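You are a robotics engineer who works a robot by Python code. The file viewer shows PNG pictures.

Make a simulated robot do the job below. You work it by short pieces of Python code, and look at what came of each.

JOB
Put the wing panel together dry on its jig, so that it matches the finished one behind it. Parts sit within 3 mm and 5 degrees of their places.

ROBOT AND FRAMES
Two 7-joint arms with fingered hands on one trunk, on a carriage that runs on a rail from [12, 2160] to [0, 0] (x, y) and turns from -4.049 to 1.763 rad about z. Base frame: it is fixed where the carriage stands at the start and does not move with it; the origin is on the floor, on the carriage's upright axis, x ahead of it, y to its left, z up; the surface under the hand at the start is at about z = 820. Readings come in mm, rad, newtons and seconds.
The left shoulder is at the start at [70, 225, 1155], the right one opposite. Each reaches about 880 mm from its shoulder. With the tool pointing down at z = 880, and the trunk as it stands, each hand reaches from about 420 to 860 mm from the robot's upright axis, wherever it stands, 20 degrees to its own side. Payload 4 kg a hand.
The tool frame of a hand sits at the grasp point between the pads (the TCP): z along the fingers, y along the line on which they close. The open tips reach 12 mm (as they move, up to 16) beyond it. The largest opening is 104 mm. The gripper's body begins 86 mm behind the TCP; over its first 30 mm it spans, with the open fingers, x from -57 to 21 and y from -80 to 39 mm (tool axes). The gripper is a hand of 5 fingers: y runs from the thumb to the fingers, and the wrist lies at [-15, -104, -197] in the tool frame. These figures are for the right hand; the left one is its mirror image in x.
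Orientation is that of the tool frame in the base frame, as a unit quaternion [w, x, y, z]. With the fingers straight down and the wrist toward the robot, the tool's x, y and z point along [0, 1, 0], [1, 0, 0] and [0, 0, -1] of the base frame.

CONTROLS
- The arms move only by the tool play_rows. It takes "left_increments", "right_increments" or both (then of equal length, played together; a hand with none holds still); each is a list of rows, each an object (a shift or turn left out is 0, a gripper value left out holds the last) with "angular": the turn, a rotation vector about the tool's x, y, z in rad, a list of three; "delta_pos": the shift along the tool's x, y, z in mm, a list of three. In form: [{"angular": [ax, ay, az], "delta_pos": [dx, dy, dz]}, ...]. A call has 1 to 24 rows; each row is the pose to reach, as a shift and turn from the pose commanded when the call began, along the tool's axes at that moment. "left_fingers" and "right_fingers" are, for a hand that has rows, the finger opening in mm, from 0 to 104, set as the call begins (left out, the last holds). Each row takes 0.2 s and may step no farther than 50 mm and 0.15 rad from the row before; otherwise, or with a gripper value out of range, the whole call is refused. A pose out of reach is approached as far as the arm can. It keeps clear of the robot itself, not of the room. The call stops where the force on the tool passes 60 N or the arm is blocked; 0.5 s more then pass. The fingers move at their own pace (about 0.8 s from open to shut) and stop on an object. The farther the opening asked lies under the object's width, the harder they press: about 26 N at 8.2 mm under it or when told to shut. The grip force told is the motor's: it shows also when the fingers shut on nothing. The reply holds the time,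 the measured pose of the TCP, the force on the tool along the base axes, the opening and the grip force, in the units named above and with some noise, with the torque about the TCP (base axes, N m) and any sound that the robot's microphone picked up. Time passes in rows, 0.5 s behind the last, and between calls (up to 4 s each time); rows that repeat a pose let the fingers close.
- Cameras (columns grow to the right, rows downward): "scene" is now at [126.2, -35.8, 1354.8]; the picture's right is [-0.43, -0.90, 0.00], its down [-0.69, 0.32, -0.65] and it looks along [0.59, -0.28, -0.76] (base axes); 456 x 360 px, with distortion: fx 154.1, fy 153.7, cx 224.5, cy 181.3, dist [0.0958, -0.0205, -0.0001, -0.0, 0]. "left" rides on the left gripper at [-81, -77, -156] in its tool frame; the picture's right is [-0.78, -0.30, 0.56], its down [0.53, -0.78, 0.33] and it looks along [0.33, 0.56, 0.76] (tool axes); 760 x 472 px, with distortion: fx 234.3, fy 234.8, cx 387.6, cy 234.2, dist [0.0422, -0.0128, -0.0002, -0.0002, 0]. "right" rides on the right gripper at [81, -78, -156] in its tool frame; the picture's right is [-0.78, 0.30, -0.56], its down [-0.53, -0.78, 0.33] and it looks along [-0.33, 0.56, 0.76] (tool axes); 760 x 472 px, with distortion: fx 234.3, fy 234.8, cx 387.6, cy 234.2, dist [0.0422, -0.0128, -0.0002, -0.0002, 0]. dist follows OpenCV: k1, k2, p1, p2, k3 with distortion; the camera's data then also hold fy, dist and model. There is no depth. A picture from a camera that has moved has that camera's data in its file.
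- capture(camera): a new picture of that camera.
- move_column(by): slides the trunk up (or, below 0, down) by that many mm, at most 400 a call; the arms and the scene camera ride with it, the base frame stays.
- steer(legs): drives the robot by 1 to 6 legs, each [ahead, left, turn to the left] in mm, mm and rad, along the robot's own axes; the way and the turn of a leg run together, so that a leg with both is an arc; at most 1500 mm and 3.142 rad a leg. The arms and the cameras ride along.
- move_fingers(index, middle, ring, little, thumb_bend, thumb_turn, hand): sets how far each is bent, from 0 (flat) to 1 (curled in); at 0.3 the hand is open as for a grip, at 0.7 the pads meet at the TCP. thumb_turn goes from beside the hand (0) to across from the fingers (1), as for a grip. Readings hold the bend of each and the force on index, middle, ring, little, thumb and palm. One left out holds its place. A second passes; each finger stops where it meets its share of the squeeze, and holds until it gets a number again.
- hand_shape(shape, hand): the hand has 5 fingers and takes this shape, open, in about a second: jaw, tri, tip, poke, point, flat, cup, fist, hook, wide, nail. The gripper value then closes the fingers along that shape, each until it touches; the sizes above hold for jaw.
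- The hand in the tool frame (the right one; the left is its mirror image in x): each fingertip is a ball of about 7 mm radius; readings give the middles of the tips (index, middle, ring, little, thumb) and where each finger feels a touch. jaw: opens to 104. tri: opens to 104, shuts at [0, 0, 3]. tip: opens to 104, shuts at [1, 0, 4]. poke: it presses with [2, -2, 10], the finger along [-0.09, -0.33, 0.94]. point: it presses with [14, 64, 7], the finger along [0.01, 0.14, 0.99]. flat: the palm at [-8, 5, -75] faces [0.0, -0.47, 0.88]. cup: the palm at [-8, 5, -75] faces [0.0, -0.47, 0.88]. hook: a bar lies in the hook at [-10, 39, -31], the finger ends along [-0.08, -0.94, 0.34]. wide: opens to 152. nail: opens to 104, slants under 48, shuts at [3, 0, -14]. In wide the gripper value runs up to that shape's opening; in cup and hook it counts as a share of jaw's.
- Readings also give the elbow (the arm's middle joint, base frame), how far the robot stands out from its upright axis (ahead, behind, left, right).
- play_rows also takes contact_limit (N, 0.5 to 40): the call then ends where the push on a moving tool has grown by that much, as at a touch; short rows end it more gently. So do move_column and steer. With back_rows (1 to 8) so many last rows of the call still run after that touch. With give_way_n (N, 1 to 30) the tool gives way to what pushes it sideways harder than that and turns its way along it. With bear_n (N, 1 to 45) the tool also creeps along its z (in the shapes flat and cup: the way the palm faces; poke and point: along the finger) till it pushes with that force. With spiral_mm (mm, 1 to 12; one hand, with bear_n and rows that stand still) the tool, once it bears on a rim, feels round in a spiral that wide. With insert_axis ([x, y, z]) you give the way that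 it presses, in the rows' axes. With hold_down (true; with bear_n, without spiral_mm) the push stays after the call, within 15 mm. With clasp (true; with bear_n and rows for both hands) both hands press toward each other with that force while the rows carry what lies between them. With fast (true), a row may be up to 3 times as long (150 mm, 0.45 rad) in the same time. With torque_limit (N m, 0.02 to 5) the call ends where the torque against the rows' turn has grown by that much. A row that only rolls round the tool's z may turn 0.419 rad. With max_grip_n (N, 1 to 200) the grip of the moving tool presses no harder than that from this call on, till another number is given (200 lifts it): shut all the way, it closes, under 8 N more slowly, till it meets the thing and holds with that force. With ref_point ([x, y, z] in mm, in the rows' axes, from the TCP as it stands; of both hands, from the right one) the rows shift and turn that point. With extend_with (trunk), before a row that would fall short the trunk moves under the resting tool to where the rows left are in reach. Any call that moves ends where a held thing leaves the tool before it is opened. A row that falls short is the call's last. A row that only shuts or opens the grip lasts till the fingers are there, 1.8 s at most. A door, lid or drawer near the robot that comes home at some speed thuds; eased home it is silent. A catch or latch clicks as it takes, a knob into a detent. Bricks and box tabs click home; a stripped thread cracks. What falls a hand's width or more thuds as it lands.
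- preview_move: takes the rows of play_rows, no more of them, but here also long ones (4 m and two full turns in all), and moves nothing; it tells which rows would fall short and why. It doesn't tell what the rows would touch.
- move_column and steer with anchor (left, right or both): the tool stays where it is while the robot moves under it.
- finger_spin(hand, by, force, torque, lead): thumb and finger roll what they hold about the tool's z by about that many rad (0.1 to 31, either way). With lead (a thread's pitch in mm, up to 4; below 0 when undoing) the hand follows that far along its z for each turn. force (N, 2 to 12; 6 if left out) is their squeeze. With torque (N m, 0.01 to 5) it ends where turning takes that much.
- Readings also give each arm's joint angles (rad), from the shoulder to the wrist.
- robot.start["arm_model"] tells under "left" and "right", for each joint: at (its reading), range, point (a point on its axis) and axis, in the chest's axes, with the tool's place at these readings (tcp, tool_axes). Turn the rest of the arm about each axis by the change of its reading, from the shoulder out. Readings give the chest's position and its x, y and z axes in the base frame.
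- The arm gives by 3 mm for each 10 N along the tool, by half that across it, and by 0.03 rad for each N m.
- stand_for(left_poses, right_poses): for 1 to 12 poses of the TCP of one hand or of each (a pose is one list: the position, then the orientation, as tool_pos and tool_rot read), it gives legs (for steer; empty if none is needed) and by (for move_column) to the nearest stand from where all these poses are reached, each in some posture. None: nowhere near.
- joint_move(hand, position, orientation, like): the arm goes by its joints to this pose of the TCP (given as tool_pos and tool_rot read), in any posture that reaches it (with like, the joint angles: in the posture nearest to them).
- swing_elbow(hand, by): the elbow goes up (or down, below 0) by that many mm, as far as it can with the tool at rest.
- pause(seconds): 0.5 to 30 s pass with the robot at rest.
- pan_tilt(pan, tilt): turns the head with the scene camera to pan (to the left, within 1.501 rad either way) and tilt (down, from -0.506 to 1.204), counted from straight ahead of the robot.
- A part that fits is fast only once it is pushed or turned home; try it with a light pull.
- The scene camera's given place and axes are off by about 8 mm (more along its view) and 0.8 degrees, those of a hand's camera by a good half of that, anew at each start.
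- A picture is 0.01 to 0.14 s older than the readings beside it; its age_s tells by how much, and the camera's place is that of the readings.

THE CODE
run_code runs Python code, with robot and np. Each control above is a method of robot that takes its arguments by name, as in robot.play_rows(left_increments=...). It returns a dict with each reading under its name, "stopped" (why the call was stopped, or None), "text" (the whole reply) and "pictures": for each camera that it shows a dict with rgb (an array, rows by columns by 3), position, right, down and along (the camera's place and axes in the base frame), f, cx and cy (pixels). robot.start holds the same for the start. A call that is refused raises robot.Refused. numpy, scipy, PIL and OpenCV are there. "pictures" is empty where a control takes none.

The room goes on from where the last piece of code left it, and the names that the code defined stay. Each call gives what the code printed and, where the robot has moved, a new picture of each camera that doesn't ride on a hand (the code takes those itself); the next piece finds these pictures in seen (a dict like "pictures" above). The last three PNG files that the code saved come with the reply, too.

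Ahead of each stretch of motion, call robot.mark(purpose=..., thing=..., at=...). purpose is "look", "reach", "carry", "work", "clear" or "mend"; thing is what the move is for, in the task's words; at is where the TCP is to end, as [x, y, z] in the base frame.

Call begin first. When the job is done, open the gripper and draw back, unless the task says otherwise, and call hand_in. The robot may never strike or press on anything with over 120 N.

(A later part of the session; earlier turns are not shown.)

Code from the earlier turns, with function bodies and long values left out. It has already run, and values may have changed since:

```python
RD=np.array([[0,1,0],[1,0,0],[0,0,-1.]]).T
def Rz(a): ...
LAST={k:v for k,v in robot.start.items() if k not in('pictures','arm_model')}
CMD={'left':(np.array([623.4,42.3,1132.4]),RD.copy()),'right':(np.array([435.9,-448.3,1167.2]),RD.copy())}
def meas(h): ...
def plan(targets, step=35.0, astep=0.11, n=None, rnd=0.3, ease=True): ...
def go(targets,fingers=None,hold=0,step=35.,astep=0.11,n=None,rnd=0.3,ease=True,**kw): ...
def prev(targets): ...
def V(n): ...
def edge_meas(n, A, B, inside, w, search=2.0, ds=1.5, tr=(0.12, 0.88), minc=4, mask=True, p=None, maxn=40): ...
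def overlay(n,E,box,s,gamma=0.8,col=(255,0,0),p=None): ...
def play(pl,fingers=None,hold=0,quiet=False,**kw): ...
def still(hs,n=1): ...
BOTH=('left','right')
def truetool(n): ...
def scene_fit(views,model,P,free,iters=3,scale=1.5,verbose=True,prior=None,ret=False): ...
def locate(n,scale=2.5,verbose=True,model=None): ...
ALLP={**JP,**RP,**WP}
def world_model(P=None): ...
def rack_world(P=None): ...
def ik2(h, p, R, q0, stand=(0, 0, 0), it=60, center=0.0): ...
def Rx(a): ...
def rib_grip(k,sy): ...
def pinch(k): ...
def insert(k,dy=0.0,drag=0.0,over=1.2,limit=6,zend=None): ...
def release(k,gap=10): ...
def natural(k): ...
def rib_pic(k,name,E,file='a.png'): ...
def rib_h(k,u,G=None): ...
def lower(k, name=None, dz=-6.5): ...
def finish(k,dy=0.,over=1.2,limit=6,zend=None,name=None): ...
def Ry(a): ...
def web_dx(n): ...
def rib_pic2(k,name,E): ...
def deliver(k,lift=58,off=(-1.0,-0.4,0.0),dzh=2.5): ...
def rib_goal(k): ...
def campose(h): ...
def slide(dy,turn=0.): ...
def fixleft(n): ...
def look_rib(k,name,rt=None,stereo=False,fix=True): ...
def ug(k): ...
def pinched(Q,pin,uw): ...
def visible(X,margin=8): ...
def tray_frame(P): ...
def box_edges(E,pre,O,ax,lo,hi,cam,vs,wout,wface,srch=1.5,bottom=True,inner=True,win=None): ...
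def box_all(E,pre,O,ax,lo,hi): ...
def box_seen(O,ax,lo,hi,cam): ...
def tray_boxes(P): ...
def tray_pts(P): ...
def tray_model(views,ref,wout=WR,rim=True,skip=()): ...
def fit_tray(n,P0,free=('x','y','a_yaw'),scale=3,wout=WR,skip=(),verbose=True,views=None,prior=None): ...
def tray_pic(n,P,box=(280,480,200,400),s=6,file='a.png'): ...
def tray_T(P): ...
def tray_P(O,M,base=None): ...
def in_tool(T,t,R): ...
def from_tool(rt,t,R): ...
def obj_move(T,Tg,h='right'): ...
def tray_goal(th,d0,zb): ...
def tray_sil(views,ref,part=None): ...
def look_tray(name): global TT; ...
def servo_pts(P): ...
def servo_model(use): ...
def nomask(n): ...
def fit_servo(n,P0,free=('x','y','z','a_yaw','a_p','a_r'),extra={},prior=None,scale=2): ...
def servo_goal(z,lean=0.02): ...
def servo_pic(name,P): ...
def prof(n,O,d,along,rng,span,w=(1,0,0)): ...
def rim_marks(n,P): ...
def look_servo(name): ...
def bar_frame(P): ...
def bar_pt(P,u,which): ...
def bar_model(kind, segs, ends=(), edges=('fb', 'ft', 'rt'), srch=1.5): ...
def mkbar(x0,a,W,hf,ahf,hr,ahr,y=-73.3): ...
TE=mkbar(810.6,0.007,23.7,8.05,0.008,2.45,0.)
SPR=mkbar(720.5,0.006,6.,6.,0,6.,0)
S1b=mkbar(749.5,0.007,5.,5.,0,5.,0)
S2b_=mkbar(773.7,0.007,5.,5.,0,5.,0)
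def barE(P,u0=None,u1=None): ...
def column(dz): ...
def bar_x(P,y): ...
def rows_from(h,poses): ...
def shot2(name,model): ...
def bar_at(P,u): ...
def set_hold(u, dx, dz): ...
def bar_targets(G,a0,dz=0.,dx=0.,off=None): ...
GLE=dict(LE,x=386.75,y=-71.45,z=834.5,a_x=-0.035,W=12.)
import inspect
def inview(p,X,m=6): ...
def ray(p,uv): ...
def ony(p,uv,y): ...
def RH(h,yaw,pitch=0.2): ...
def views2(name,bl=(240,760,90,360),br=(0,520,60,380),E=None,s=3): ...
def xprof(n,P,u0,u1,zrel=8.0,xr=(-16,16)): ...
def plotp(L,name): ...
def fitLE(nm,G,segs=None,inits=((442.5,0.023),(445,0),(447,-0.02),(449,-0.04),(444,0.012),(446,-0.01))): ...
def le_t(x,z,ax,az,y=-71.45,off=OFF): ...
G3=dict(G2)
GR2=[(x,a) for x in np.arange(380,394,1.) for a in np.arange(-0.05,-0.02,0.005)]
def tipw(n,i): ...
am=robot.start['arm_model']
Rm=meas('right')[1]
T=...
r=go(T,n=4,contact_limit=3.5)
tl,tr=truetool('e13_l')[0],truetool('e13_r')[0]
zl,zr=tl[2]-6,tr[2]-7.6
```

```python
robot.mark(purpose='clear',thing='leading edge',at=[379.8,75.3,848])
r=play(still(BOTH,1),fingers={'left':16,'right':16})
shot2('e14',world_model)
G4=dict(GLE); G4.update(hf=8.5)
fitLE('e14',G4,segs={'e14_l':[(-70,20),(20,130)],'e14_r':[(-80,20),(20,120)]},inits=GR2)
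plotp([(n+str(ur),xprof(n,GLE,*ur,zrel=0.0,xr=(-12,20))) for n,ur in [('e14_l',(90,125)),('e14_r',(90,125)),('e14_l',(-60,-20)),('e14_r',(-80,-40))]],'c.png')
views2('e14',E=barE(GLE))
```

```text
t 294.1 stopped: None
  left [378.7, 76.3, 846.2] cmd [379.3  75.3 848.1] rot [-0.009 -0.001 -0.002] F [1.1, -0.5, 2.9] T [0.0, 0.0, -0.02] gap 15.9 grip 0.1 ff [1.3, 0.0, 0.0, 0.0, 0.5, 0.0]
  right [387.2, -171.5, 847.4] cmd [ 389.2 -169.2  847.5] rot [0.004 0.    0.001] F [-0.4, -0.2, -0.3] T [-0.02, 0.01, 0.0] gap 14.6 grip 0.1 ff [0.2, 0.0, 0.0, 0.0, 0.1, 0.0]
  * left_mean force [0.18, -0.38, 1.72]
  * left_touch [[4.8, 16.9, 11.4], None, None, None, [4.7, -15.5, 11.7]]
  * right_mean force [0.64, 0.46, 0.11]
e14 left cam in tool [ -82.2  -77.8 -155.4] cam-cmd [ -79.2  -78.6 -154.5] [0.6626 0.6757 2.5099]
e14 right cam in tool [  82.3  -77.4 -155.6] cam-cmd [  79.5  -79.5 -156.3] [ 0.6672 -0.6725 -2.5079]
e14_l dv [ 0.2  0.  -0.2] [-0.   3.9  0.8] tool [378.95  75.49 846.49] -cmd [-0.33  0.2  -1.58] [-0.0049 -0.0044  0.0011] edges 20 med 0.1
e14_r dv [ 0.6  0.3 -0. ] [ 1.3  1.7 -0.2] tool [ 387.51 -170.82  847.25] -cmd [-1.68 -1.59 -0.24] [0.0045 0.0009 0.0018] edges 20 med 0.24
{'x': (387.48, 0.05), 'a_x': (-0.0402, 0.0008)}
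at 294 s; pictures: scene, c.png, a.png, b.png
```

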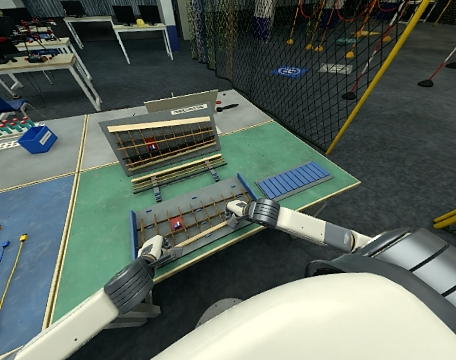

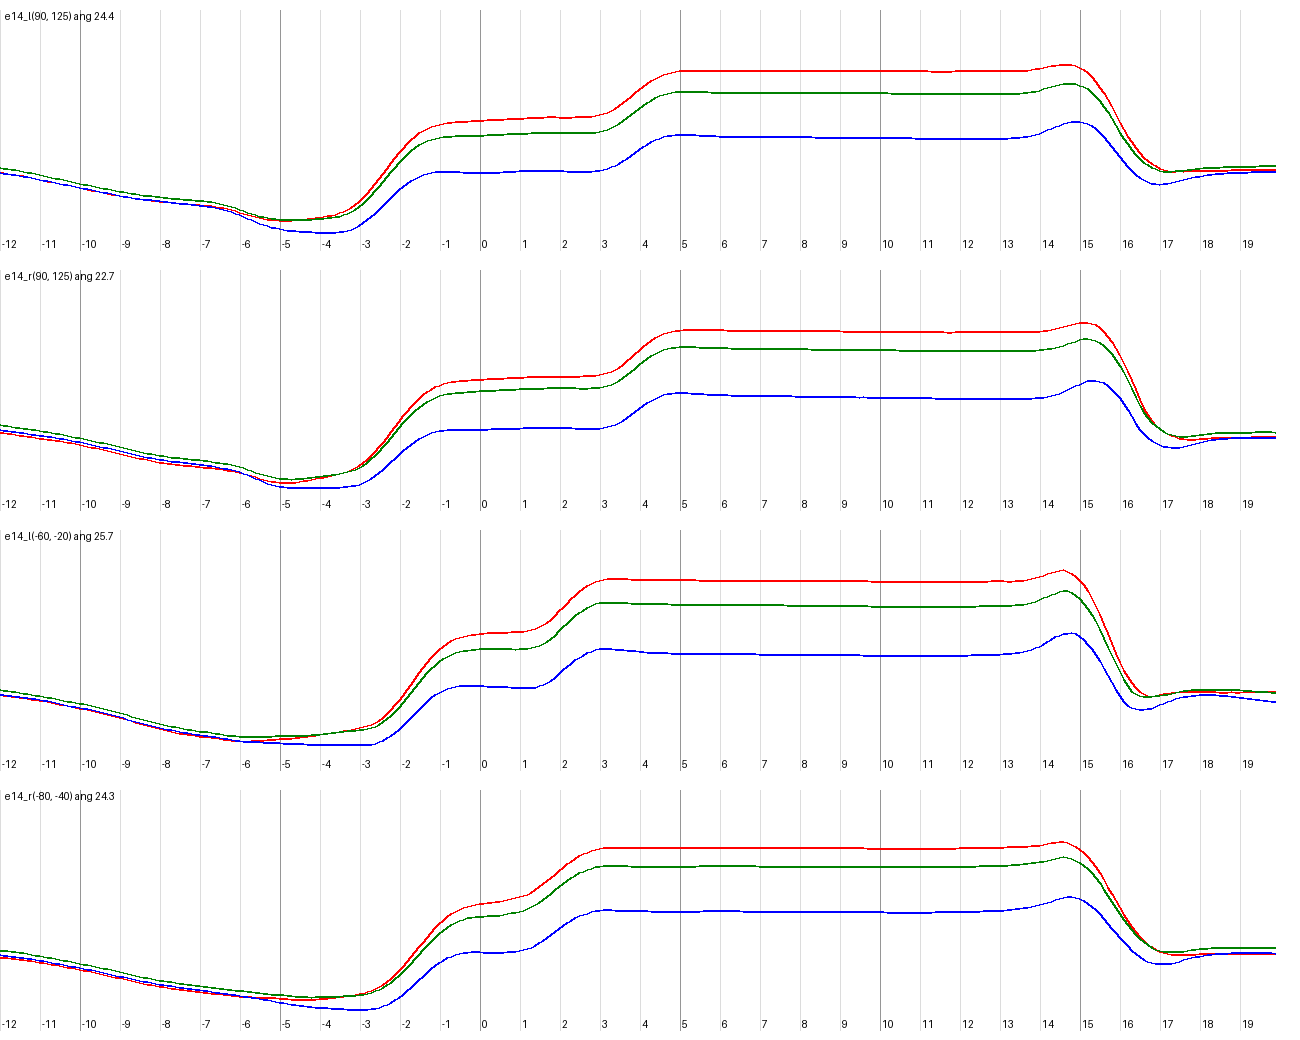

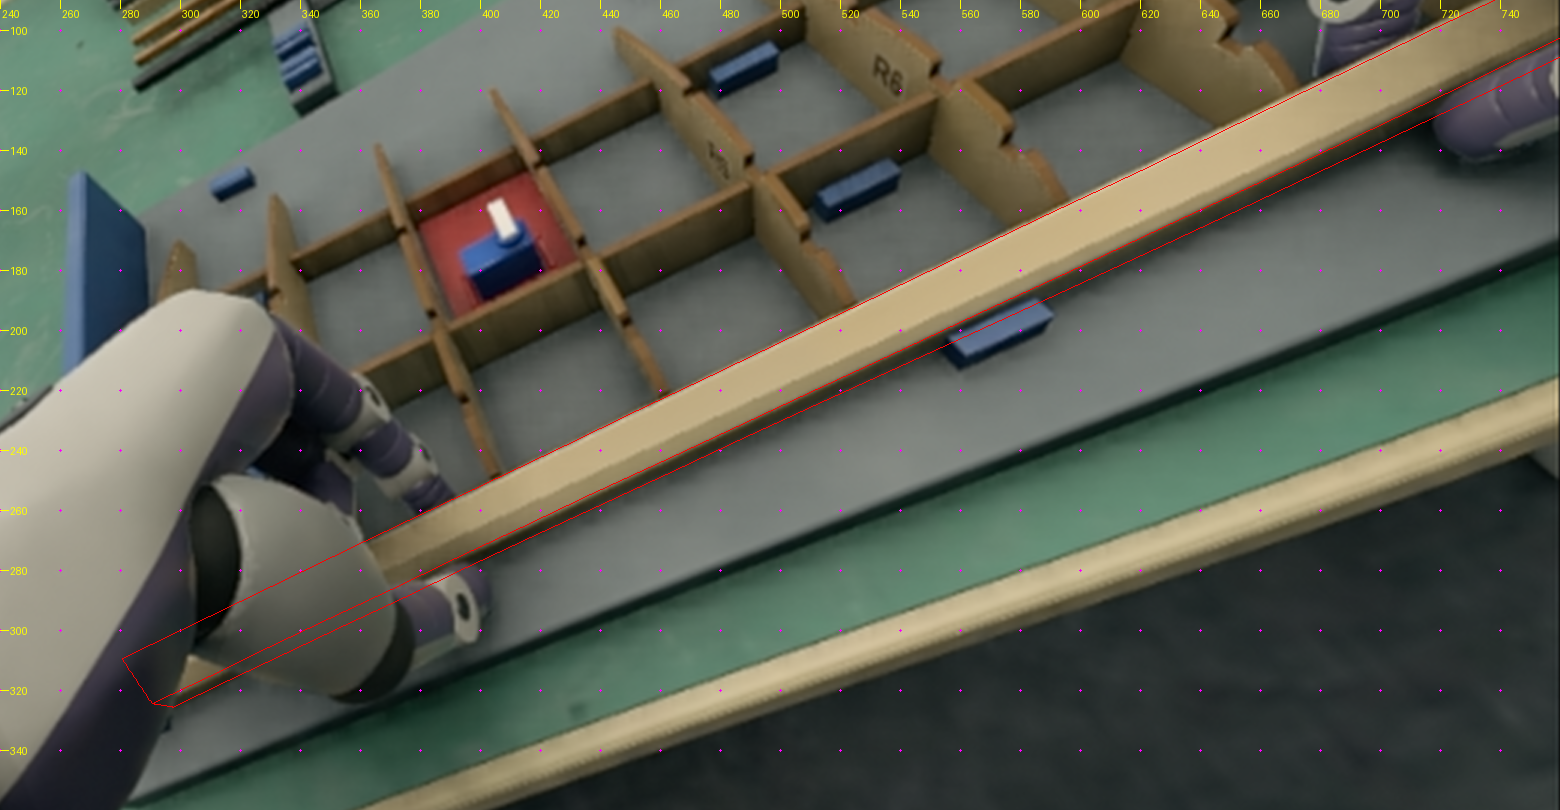

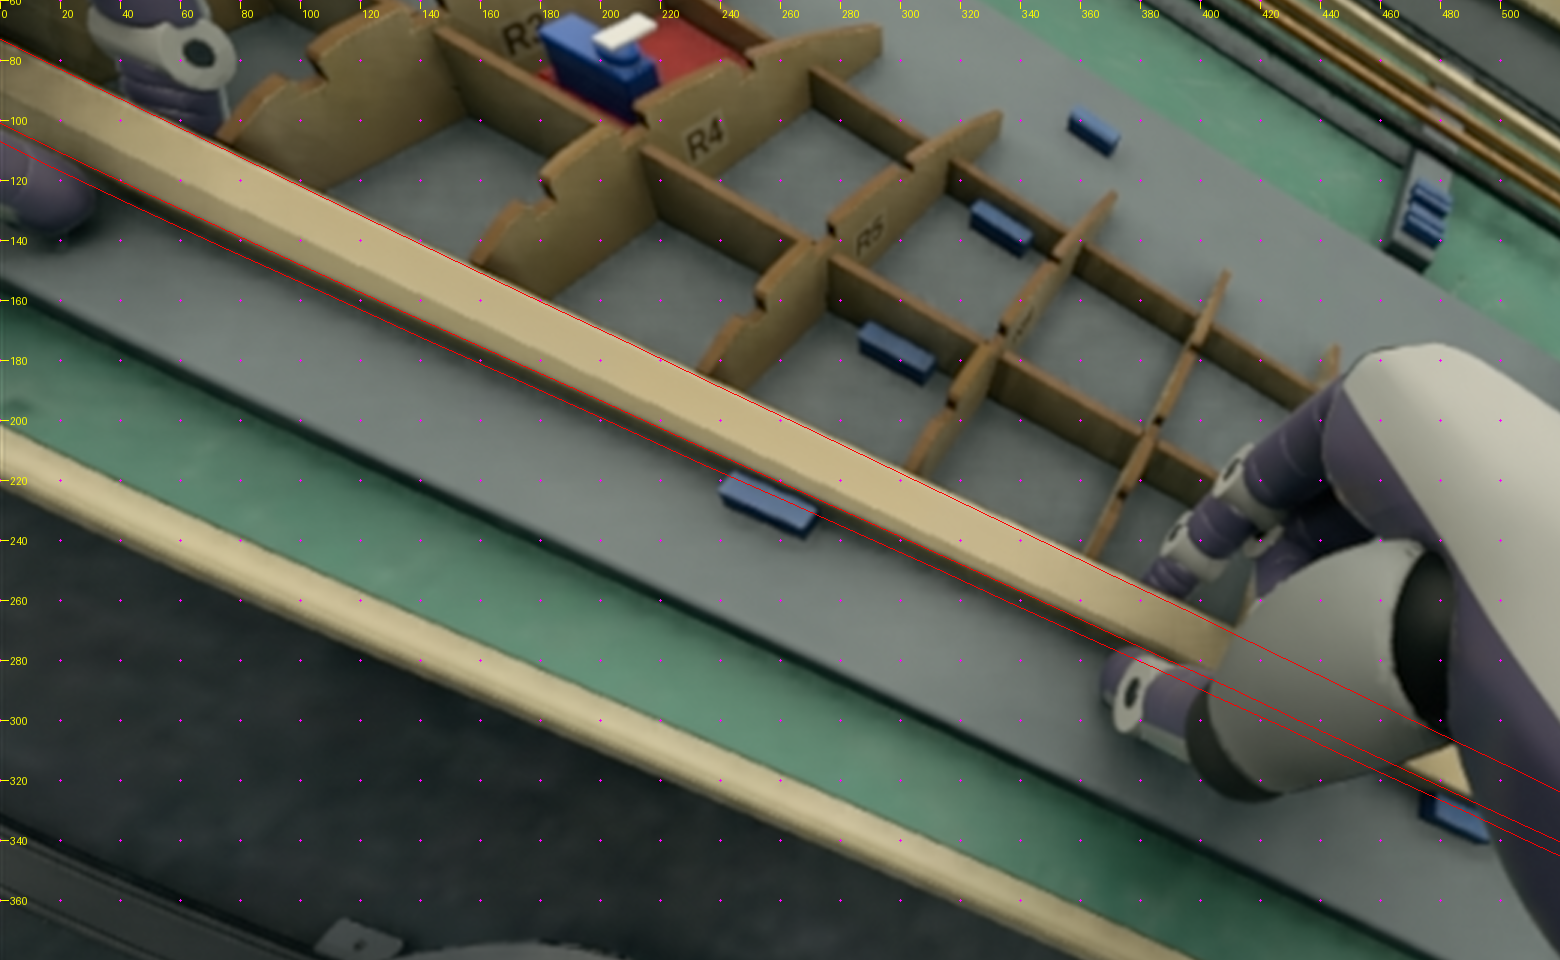

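```python
import dis
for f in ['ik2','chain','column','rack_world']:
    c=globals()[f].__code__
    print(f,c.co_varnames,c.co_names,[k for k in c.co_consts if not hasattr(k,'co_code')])
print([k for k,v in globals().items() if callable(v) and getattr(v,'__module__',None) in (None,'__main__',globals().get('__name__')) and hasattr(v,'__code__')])
print(SPR,S1b,S2b_,TE,sep='\n')
for st in [(0,80,0),(0,0,80),(80,0,0)]:
    try: print(st,ik2('right',*meas('right'),np.array(LAST['right_joint angles']),stand=st))
    except Exception as e: print(st,e)
```

```text
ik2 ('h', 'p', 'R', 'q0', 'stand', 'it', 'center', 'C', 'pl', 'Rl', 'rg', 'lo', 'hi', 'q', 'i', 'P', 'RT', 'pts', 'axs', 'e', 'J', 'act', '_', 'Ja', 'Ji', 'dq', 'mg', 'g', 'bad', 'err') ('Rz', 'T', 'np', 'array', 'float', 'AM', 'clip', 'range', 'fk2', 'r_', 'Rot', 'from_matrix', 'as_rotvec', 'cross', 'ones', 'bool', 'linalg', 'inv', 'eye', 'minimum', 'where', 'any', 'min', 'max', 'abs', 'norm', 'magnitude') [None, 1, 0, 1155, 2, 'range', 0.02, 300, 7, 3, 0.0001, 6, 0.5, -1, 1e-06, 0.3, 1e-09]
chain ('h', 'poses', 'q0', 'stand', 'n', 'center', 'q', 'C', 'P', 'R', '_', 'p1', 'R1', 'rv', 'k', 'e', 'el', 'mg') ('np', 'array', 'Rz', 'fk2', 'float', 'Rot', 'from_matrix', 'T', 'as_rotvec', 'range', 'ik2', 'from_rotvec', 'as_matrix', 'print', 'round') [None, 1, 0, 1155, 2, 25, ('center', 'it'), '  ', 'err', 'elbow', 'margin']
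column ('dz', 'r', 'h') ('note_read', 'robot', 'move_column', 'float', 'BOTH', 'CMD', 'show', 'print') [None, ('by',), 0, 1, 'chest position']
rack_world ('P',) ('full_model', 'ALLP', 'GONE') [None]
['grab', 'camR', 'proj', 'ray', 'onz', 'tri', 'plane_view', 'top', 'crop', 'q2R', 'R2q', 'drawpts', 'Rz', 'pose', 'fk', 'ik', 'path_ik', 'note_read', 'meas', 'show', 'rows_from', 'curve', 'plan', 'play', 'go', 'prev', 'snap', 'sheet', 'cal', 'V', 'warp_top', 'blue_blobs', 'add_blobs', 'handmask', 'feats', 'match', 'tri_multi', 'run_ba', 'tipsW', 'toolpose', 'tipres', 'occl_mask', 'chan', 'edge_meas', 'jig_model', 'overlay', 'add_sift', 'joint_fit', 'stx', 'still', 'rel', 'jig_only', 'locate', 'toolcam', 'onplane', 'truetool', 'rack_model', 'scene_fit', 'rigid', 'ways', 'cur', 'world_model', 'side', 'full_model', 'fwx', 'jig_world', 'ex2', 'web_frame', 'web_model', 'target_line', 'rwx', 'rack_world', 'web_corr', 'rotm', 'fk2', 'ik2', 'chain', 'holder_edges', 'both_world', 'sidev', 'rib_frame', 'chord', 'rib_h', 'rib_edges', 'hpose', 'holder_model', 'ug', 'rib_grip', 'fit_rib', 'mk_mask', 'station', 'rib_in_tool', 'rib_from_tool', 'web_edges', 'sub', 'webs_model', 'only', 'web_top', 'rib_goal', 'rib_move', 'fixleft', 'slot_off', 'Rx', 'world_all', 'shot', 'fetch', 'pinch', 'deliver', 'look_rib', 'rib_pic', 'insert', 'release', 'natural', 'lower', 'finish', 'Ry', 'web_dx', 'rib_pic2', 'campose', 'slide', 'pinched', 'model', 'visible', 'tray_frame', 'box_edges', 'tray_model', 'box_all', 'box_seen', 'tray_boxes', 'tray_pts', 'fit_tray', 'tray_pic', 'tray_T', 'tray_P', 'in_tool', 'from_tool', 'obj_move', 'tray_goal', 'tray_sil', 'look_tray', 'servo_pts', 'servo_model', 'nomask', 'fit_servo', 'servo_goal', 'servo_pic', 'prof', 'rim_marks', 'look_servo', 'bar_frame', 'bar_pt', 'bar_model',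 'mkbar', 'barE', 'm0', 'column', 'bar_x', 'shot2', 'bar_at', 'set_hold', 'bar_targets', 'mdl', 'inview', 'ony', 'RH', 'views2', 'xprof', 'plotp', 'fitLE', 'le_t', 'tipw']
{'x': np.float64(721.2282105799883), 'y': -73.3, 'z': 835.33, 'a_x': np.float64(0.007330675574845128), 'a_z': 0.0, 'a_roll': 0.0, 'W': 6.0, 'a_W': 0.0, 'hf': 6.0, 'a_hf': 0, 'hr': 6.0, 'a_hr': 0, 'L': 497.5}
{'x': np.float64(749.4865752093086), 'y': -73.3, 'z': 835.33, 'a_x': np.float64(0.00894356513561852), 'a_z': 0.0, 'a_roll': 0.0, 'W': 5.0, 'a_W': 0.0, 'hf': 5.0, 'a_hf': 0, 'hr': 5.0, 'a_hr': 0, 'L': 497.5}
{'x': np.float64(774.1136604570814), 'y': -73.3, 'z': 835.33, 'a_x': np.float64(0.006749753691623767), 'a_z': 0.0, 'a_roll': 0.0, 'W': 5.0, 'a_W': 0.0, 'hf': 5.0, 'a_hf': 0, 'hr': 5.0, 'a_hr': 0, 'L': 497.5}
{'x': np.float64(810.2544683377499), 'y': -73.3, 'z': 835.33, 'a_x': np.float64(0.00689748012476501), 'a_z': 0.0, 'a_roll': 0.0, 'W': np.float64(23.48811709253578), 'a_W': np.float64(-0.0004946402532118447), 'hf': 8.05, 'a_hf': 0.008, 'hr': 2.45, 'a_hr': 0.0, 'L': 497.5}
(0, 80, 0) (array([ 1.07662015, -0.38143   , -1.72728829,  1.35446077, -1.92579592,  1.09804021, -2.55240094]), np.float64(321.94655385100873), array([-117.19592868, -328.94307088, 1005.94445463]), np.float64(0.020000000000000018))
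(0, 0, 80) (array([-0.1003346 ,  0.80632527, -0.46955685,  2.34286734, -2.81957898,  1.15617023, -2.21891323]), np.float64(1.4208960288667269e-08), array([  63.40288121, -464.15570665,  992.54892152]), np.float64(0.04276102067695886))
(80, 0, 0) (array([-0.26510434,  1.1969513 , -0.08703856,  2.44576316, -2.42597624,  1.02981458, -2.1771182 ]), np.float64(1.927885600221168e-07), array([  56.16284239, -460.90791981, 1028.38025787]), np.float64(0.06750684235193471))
at 294 s; pictures: none, as the robot has not moved
```

```python
def RH(h,yaw,pitch=0.2,roll=0.0): return Rz(yaw)@Ry(roll)@Rx(-pitch if h=='left' else pitch)@RD
YG={'left':126.,'right':-172.}
def keyposes(h,roll,pitch=0.2):
    y=YG[h]; c=182.3+0.1336*(y-153.7); xw=439.4+0.0052*(y+71.7)
    return {'sp_r':(np.array([722,y,841.]),RH(h,-0.007,pitch,roll)),'sp_g':(np.array([xw,y,834.5+0.175*c]),RH(h,-0.005,pitch,roll)),
     's1_r':(np.array([750,y,841.]),RH(h,-0.009,pitch,roll)),'s1_g':(np.array([xw-0.178*c,y,835+0.155*c]),RH(h,0.0186,pitch,roll)),
     's2_r':(np.array([775,y,841.]),RH(h,-0.007,pitch,roll)),'s2_g':(np.array([xw+0.27*c,y,835+0.145*c]),RH(h,-0.041,pitch,roll))}
for h in BOTH:
  for roll in (0,-0.1):
    for dz in (80,40,0,-40):
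        q=np.array(LAST[h+'_joint angles']); s=''
        for k,(p,R) in keyposes(h,roll).items():
            q0=q.copy()
            o=ik2(h,p,R,q0,stand=(0,0,dz),it=200,center=0.3)
            o=ik2(h,p,R,o[0],stand=(0,0,dz),it=30)
            s+=' %s e%.0f m%.2f j4 %.2f j5 %.2f|'%(k,o[1],o[3],o[0][3],o[0][4])
        print(h,roll,dz,s)
```

```text
left 0 80  sp_r e0 m0.81 j4 1.08 j5 0.77| sp_g e0 m0.27 j4 2.24 j5 0.33| s1_r e0 m0.72 j4 0.89 j5 0.84| s1_g e0 m0.19 j4 2.32 j5 0.25| s2_r e0 m0.63 j4 0.68 j5 0.92| s2_g e0 m0.43 j4 2.08 j5 0.43|
left 0 40  sp_r e0 m0.83 j4 1.16 j5 0.78| sp_g e0 m0.20 j4 2.31 j5 0.43| s1_r e0 m0.76 j4 0.99 j5 0.83| s1_g e0 m0.11 j4 2.40 j5 0.35| s2_r e0 m0.67 j4 0.79 j5 0.89| s2_g e0 m0.37 j4 2.15 j5 0.52|
left 0 0  sp_r e0 m0.85 j4 1.22 j5 0.80| sp_g e0 m0.15 j4 2.36 j5 0.53| s1_r e0 m0.78 j4 1.05 j5 0.84| s1_g e0 m0.05 j4 2.46 j5 0.47| s2_r e0 m0.70 j4 0.87 j5 0.88| s2_g e0 m0.31 j4 2.20 j5 0.60|
left 0 -40  sp_r e0 m0.86 j4 1.27 j5 0.82| sp_g e0 m0.11 j4 2.40 j5 0.67| s1_r e0 m0.79 j4 1.10 j5 0.85| s1_g e3 m0.02 j4 2.49 j5 0.67| s2_r e0 m0.72 j4 0.93 j5 0.88| s2_g e0 m0.28 j4 2.23 j5 0.70|
left -0.1 80  sp_r e0 m0.85 j4 1.17 j5 0.63| sp_g e0 m0.24 j4 2.27 j5 0.17| s1_r e0 m0.77 j4 0.99 j5 0.71| s1_g e0 m0.17 j4 2.35 j5 0.08| s2_r e0 m0.69 j4 0.81 j5 0.80| s2_g e0 m0.40 j4 2.12 j5 0.28|
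left -0.1 40  sp_r e0 m0.87 j4 1.25 j5 0.66| sp_g e0 m0.17 j4 2.35 j5 0.27| s1_r e0 m0.80 j4 1.08 j5 0.72| s1_g e0 m0.08 j4 2.43 j5 0.18| s2_r e0 m0.73 j4 0.92 j5 0.78| s2_g e0 m0.32 j4 2.19 j5 0.37|
left -0.1 0  sp_r e0 m0.89 j4 1.31 j5 0.69| sp_g e0 m0.11 j4 2.41 j5 0.38| s1_r e0 m0.82 j4 1.15 j5 0.74| s1_g e2 m0.02 j4 2.49 j5 0.33| s2_r e0 m0.76 j4 0.99 j5 0.78| s2_g e0 m0.27 j4 2.25 j5 0.46|
left -0.1 -40  sp_r e0 m0.90 j4 1.35 j5 0.72| sp_g e0 m0.06 j4 2.45 j5 0.50| s1_r e0 m0.84 j4 1.20 j5 0.76| s1_g e20 m0.02 j4 2.49 j5 0.46| s2_r e0 m0.77 j4 1.05 j5 0.79| s2_g e0 m0.22 j4 2.29 j5 0.56|
right 0 80  sp_r e0 m0.52 j4 1.10 j5 -2.34| sp_g e0 m0.09 j4 2.24 j5 -2.77| s1_r e0 m0.52 j4 0.91 j5 -2.13| s1_g e0 m0.05 j4 2.30 j5 -2.81| s2_r e0 m0.42 j4 0.70 j5 -1.70| s2_g e0 m0.13 j4 2.13 j5 -2.73|
right 0 40  sp_r e0 m0.52 j4 1.18 j5 -2.34| sp_g e0 m0.19 j4 2.32 j5 -2.67| s1_r e0 m0.52 j4 1.00 j5 -2.18| s1_g e0 m0.13 j4 2.38 j5 -2.71| s2_r e0 m0.48 j4 0.81 j5 -1.84| s2_g e0 m0.23 j4 2.20 j5 -2.63|
right 0 0  sp_r e0 m0.52 j4 1.24 j5 -2.34| sp_g e0 m0.14 j4 2.37 j5 -2.56| s1_r e0 m0.52 j4 1.07 j5 -2.19| s1_g e0 m0.07 j4 2.44 j5 -2.59| s2_r e0 m0.49 j4 0.89 j5 -1.92| s2_g e0 m0.26 j4 2.26 j5 -2.53|
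right 0 -40  sp_r e0 m0.52 j4 1.28 j5 -2.33| sp_g e0 m0.10 j4 2.42 j5 -2.44| s1_r e0 m0.52 j4 1.12 j5 -2.18| s1_g e0 m0.02 j4 2.49 j5 -2.46| s2_r e0 m0.49 j4 0.94 j5 -1.94| s2_g e0 m0.22 j4 2.30 j5 -2.43|
right -0.1 80  sp_r e0 m0.50 j4 1.18 j5 -2.36| sp_g e119 m0.02 j4 2.29 j5 -2.84| s1_r e0 m0.52 j4 1.01 j5 -2.34| s1_g e94 m0.02 j4 2.34 j5 -2.84| s2_r e0 m0.52 j4 0.83 j5 -2.16| s2_g e95 m0.02 j4 2.17 j5 -2.84|
right -0.1 40  sp_r e0 m0.51 j4 1.26 j5 -2.35| sp_g e0 m0.03 j4 2.35 j5 -2.83| s1_r e0 m0.52 j4 1.10 j5 -2.34| s1_g e39 m0.02 j4 2.41 j5 -2.84| s2_r e0 m0.52 j4 0.93 j5 -2.22| s2_g e0 m0.06 j4 2.24 j5 -2.80|
right -0.1 0  sp_r e0 m0.52 j4 1.32 j5 -2.35| sp_g e0 m0.10 j4 2.42 j5 -2.72| s1_r e0 m0.52 j4 1.17 j5 -2.34| s1_g e0 m0.03 j4 2.48 j5 -2.76| s2_r e0 m0.52 j4 1.01 j5 -2.24| s2_g e0 m0.17 j4 2.30 j5 -2.69|
right -0.1 -40  sp_r e0 m0.52 j4 1.37 j5 -2.34| sp_g e0 m0.05 j4 2.46 j5 -2.59| s1_r e0 m0.52 j4 1.22 j5 -2.34| s1_g e15 m0.02 j4 2.49 j5 -2.61| s2_r e0 m0.52 j4 1.06 j5 -2.23| s2_g e0 m0.17 j4 2.35 j5 -2.57|
at 294 s; pictures: none, as the robot has not moved
```

```python
YG={'left':126.,'right':-172.}
def to_rack(P,z=905.,rise=32.,ysh=0.):
    T={}
    for h in BOTH:
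        p0,R0=CMD[h]; y=YG[h]+ysh; x=bar_at(P,y-P['y'])[0]; R=RH(h,-P['a_x'])
        zt=max(p0[2]+rise,886.)
        T[h]=[(np.array([p0[0],p0[1],zt]),R0),(np.array([p0[0]+45,0.6*p0[1]+0.4*y,max(zt+14,z)]),R),(np.array([x,y,z]),R)]
    return T
T=to_rack(SPR,z=908.,ysh=-1.6)
pl=plan(T,step=32)
print(len(pl['left']))
for h in BOTH: print([tuple(np.round(p).astype(int)) for p,R in pl[h]])
print(robot.preview_move(**{h+'_increments':rows_from(h,pl[h]) for h in BOTH})['text'] if 0 else '')
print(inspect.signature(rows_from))
_=prev(T)
```

```text
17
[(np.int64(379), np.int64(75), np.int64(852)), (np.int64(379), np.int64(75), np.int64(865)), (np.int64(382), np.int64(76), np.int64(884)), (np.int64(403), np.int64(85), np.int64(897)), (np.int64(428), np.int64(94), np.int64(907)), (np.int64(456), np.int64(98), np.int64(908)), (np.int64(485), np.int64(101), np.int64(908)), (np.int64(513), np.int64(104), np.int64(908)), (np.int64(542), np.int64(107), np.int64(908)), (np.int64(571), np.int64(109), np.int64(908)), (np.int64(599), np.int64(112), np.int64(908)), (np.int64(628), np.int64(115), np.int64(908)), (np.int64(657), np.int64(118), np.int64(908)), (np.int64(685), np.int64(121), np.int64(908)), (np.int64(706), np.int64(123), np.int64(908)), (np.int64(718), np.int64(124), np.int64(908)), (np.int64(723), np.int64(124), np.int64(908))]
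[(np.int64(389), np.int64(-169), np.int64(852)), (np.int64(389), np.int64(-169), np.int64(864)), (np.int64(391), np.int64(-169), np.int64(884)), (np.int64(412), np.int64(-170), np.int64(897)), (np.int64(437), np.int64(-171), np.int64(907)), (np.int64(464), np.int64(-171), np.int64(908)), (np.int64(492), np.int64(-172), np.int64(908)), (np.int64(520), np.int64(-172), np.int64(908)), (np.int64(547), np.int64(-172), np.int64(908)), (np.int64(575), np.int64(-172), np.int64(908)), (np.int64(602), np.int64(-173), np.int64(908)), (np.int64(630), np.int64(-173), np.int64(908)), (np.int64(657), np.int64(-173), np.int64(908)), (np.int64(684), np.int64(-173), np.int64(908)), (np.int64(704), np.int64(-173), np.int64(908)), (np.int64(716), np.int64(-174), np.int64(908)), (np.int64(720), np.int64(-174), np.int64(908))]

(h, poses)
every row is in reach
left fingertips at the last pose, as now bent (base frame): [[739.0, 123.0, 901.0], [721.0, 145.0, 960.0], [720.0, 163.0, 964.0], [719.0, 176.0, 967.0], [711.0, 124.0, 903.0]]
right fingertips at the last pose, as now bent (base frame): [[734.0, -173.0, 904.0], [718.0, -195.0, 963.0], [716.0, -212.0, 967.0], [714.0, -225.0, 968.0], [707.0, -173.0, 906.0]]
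at 294 s; pictures: scene
```

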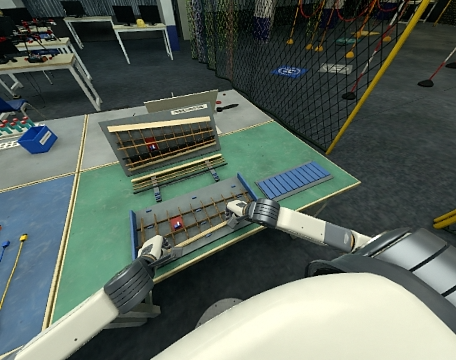

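```python
robot.mark(purpose='reach',thing='spar',at=[722.7,124.4,863])
r=play(pl)
print(r['left_joint angles'],r['right_joint angles'])
if r['stopped'] is None and not any('out of reach' in k for k in r):
    column(-45)
    shot2('p0',rack_world)
    SP=dict(SPR)
    segs={'p0_l':[(-60,20),(20,110),(165,180)],'p0_r':[(-70,20),(20,120)]}
    scene_fit(['p0_l','p0_r'],bar_model('sp',segs,edges=('fb','rt'),srch=2.5),SP,['x','a_x'])
    views2('p0',E=barE(SP),bl=(200,760,90,380),br=(0,560,60,380))
```

```text
t 297.9 stopped: None
  left [724.2, 124.2, 903.8] cmd [722.7 124.4 908. ] rot [-0.008 -0.003 -0.005] F [-0.2, 0.1, 0.3] T [-0.01, 0.01, 0.02] gap 17.5 grip 0.0 ff [0.1, 0.0, 0.1, 0.1, 0.0, 0.1]
  right [721.2, -173.9, 908.7] cmd [ 720.5 -173.6  908. ] rot [0.001 0.006 0.001] F [-0.1, 0.0, -0.4] T [0.01, 0.0, 0.01] gap 18.7 grip 0.0 ff [0.0, 0.0, 0.1, 0.0, 0.1, 0.0]
[1.03, 0.419, -1.031, 1.173, 0.768, -0.991, 0.723] [0.902, 0.435, -0.756, 1.215, -2.454, 1.091, -2.583]
t 299.1 stopped: None
  left [725.5, 124.8, 858.7] cmd [722.7 124.4 863. ] rot [-0.008 -0.003 -0.004] F [0.6, -0.4, -0.2] T [0.0, 0.0, 0.02] gap 17.5 grip 0.1 ff [0.1, 0.0, 0.0, 0.0, 0.0, 0.0]
  right [721.7, -174.2, 863.3] cmd [ 720.5 -173.6  863. ] rot [0.001 0.006 0.001] F [-0.4, -0.7, -0.4] T [-0.03, 0.03, 0.02] gap 18.7 grip 0.0 ff [0.0, 0.1, 0.0, 0.1, 0.1, 0.0]
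[-0.4, -1.2, 1197.6]
p0 left cam in tool [ -81.   -78.6 -157.4] cam-cmd [ -78.1  -76.4 -153.8] [0.6605 0.6759 2.5083]
p0 right cam in tool [  81.7  -78.4 -155.5] cam-cmd [  81.1  -76.1 -156.5] [ 0.6707 -0.6682 -2.5087]
p0_l dv [ 0.3 -3.9 -2.4] [12.8  0.2 -4.2] tool [724.15 123.58 863.02] -cmd [ 1.47 -0.82  0.02] [-0.002   0.0093 -0.0019] edges 14 med 0.35
p0_r dv [-0.  -0.8 -2.4] [ 6.6 -0.   2.1] tool [ 720.2  -173.57  865.28] -cmd [-0.29  0.03  2.28] [-0.0024  0.0077 -0.0007] edges 11 med 0.24
{'x': (721.69, 0.06), 'a_x': (0.0127, 0.0007)}
at 299 s; pictures: scene, a.png, b.png
```

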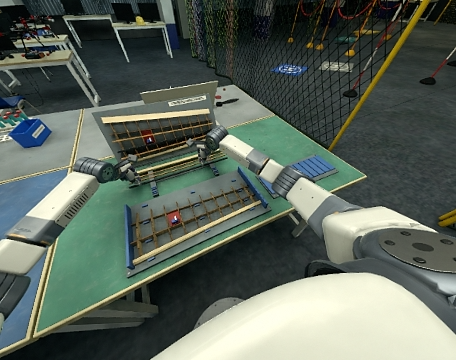

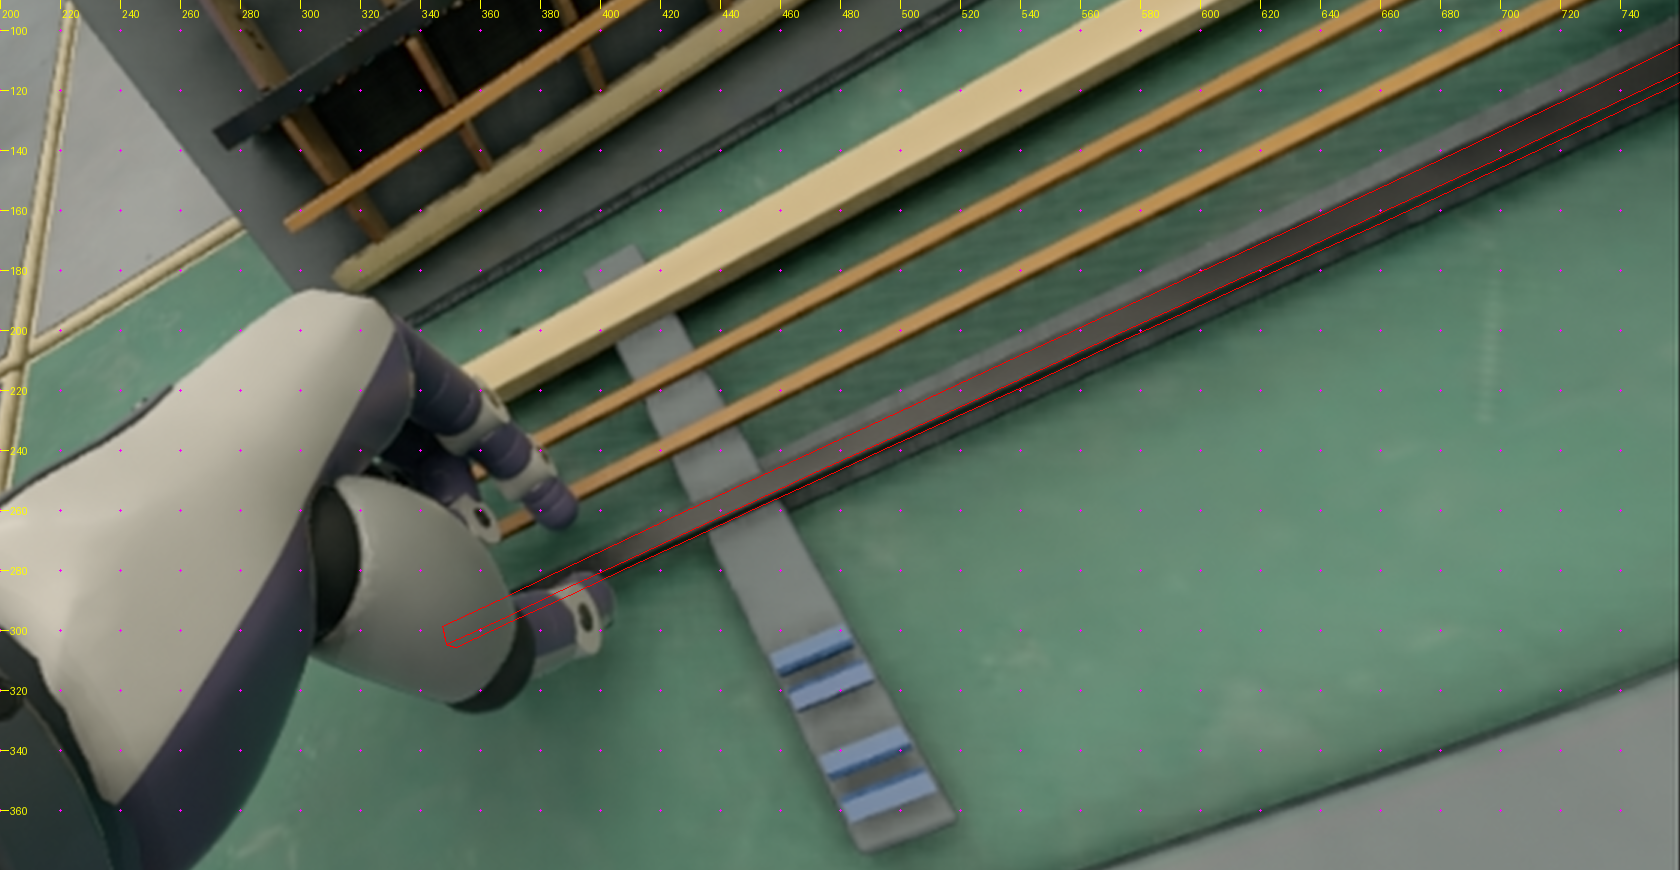

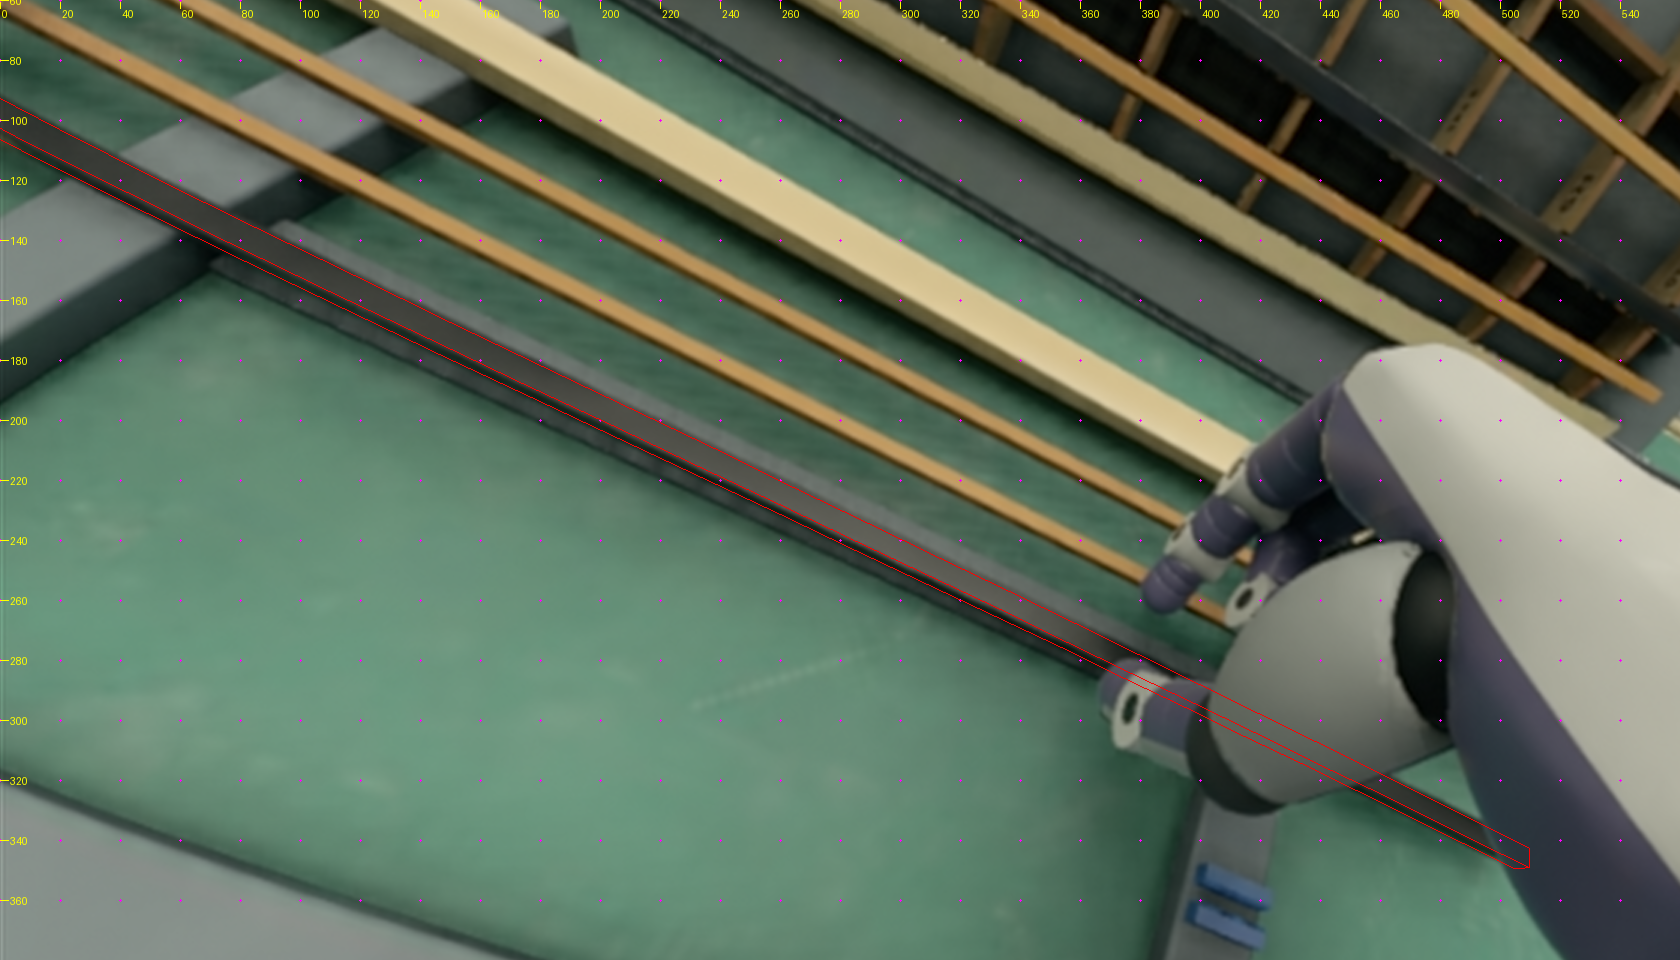

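```python
E=rack_world(); print(list(E.keys())); k=list(E)[0]; print(k,E[k])
print(ALLP)
c=locate.__code__; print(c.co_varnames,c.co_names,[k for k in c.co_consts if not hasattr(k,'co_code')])
c=edge_meas.__code__; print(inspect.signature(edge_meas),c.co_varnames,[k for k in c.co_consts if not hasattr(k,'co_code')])
c=shot2.__code__; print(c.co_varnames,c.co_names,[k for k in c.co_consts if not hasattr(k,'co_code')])
overlay('p0_l',E,(0,760,0,472),2).save('a.png'); overlay('p0_r',E,(0,760,0,472),2).save('b.png')
print('cross member top',ony(V('p0_r'),(94,133),64.2), ony(V('p0_r'),(70,149),64.2))
```

```text
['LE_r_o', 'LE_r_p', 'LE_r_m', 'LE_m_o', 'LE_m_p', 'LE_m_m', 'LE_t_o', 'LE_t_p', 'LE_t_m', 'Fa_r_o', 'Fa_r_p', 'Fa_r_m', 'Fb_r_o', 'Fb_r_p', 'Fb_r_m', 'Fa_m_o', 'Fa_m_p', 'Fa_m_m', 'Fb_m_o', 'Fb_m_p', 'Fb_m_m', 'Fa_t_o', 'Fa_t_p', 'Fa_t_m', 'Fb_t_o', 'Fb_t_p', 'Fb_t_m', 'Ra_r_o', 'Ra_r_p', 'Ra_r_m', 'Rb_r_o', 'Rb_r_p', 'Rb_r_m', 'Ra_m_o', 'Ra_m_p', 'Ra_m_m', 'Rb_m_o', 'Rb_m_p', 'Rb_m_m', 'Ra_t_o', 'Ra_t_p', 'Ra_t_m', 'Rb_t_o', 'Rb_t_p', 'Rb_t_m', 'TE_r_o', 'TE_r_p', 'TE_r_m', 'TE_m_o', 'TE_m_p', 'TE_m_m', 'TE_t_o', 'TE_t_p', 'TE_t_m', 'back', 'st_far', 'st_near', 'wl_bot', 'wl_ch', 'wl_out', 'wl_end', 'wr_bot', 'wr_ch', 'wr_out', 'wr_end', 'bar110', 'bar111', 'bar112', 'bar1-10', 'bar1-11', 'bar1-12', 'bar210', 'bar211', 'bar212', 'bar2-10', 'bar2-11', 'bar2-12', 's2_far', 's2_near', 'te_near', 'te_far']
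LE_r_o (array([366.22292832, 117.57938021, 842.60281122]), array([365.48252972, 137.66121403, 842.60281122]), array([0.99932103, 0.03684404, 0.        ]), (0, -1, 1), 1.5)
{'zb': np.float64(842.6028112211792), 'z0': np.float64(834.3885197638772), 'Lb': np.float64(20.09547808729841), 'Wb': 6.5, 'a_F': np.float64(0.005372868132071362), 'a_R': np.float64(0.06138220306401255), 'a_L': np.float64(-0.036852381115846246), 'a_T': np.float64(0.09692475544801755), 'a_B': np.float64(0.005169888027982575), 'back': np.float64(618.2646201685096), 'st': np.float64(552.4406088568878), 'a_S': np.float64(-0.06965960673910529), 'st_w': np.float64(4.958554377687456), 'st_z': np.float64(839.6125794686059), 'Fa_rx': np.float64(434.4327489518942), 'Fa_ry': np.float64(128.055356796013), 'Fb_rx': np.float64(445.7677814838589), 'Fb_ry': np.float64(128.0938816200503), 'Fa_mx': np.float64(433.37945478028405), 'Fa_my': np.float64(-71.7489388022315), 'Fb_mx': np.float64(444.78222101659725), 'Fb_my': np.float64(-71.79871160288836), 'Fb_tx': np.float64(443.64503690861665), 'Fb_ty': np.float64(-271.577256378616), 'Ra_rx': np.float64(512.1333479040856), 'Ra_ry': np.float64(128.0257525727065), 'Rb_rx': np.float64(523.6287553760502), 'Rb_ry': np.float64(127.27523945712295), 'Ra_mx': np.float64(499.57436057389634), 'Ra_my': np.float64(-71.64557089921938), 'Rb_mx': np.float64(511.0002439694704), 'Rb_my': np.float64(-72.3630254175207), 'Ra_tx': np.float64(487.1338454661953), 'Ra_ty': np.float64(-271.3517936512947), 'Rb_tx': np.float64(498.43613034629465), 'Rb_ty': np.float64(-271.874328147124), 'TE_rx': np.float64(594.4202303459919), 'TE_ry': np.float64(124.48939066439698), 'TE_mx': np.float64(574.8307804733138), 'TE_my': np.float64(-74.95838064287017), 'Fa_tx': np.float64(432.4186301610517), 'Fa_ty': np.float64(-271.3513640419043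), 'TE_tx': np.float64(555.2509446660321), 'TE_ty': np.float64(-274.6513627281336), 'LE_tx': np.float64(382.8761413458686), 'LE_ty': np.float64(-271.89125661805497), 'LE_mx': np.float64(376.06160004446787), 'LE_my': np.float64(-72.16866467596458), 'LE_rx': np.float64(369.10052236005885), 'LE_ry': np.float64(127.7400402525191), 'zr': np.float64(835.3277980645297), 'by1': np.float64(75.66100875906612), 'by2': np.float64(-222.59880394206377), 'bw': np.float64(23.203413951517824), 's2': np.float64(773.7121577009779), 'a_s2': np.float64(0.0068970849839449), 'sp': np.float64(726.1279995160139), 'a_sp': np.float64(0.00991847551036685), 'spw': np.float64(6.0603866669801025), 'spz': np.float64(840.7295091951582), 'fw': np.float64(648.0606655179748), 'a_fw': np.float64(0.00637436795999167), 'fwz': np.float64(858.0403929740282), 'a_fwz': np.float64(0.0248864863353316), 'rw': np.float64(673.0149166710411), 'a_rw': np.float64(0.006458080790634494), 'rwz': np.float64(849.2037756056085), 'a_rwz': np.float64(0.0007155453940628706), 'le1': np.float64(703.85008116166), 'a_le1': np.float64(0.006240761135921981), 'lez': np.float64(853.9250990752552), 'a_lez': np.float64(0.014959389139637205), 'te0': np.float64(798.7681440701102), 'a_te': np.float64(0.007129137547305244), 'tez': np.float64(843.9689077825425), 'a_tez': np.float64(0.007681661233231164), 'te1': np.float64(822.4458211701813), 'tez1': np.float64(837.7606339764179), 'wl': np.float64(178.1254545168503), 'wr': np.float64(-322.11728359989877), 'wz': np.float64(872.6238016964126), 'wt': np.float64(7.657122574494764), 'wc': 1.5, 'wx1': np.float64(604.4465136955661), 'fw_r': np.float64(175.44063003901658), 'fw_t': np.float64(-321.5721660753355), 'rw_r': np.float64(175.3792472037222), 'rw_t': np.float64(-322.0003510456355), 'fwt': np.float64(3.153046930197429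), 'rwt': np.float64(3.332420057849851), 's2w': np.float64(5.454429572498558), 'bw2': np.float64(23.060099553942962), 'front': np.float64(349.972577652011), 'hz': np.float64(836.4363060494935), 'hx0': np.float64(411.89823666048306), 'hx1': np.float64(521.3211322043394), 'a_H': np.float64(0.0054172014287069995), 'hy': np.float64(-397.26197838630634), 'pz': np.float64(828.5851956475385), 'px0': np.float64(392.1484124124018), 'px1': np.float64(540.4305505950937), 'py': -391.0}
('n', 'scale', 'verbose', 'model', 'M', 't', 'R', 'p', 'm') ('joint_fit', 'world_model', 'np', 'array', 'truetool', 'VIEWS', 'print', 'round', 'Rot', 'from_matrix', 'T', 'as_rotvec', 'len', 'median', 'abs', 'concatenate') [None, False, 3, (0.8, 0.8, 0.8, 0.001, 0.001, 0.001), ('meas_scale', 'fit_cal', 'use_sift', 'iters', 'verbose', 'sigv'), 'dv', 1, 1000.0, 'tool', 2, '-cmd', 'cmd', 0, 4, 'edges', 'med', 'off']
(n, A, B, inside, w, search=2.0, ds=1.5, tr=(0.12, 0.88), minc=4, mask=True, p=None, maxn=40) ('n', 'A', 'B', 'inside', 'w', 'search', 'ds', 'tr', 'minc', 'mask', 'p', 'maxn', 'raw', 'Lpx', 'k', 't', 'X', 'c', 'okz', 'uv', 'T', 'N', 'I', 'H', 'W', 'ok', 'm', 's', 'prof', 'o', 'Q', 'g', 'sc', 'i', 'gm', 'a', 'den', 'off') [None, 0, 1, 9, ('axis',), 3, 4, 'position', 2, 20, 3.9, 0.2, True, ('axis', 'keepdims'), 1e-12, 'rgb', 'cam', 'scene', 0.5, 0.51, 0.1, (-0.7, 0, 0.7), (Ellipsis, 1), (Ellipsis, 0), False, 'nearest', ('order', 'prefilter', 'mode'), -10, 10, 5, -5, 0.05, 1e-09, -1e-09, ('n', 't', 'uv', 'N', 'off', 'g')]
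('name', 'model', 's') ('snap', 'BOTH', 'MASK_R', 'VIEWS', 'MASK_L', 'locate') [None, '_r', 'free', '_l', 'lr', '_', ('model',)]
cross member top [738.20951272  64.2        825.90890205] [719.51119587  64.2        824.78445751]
at 299 s; pictures: a.png, b.png
```

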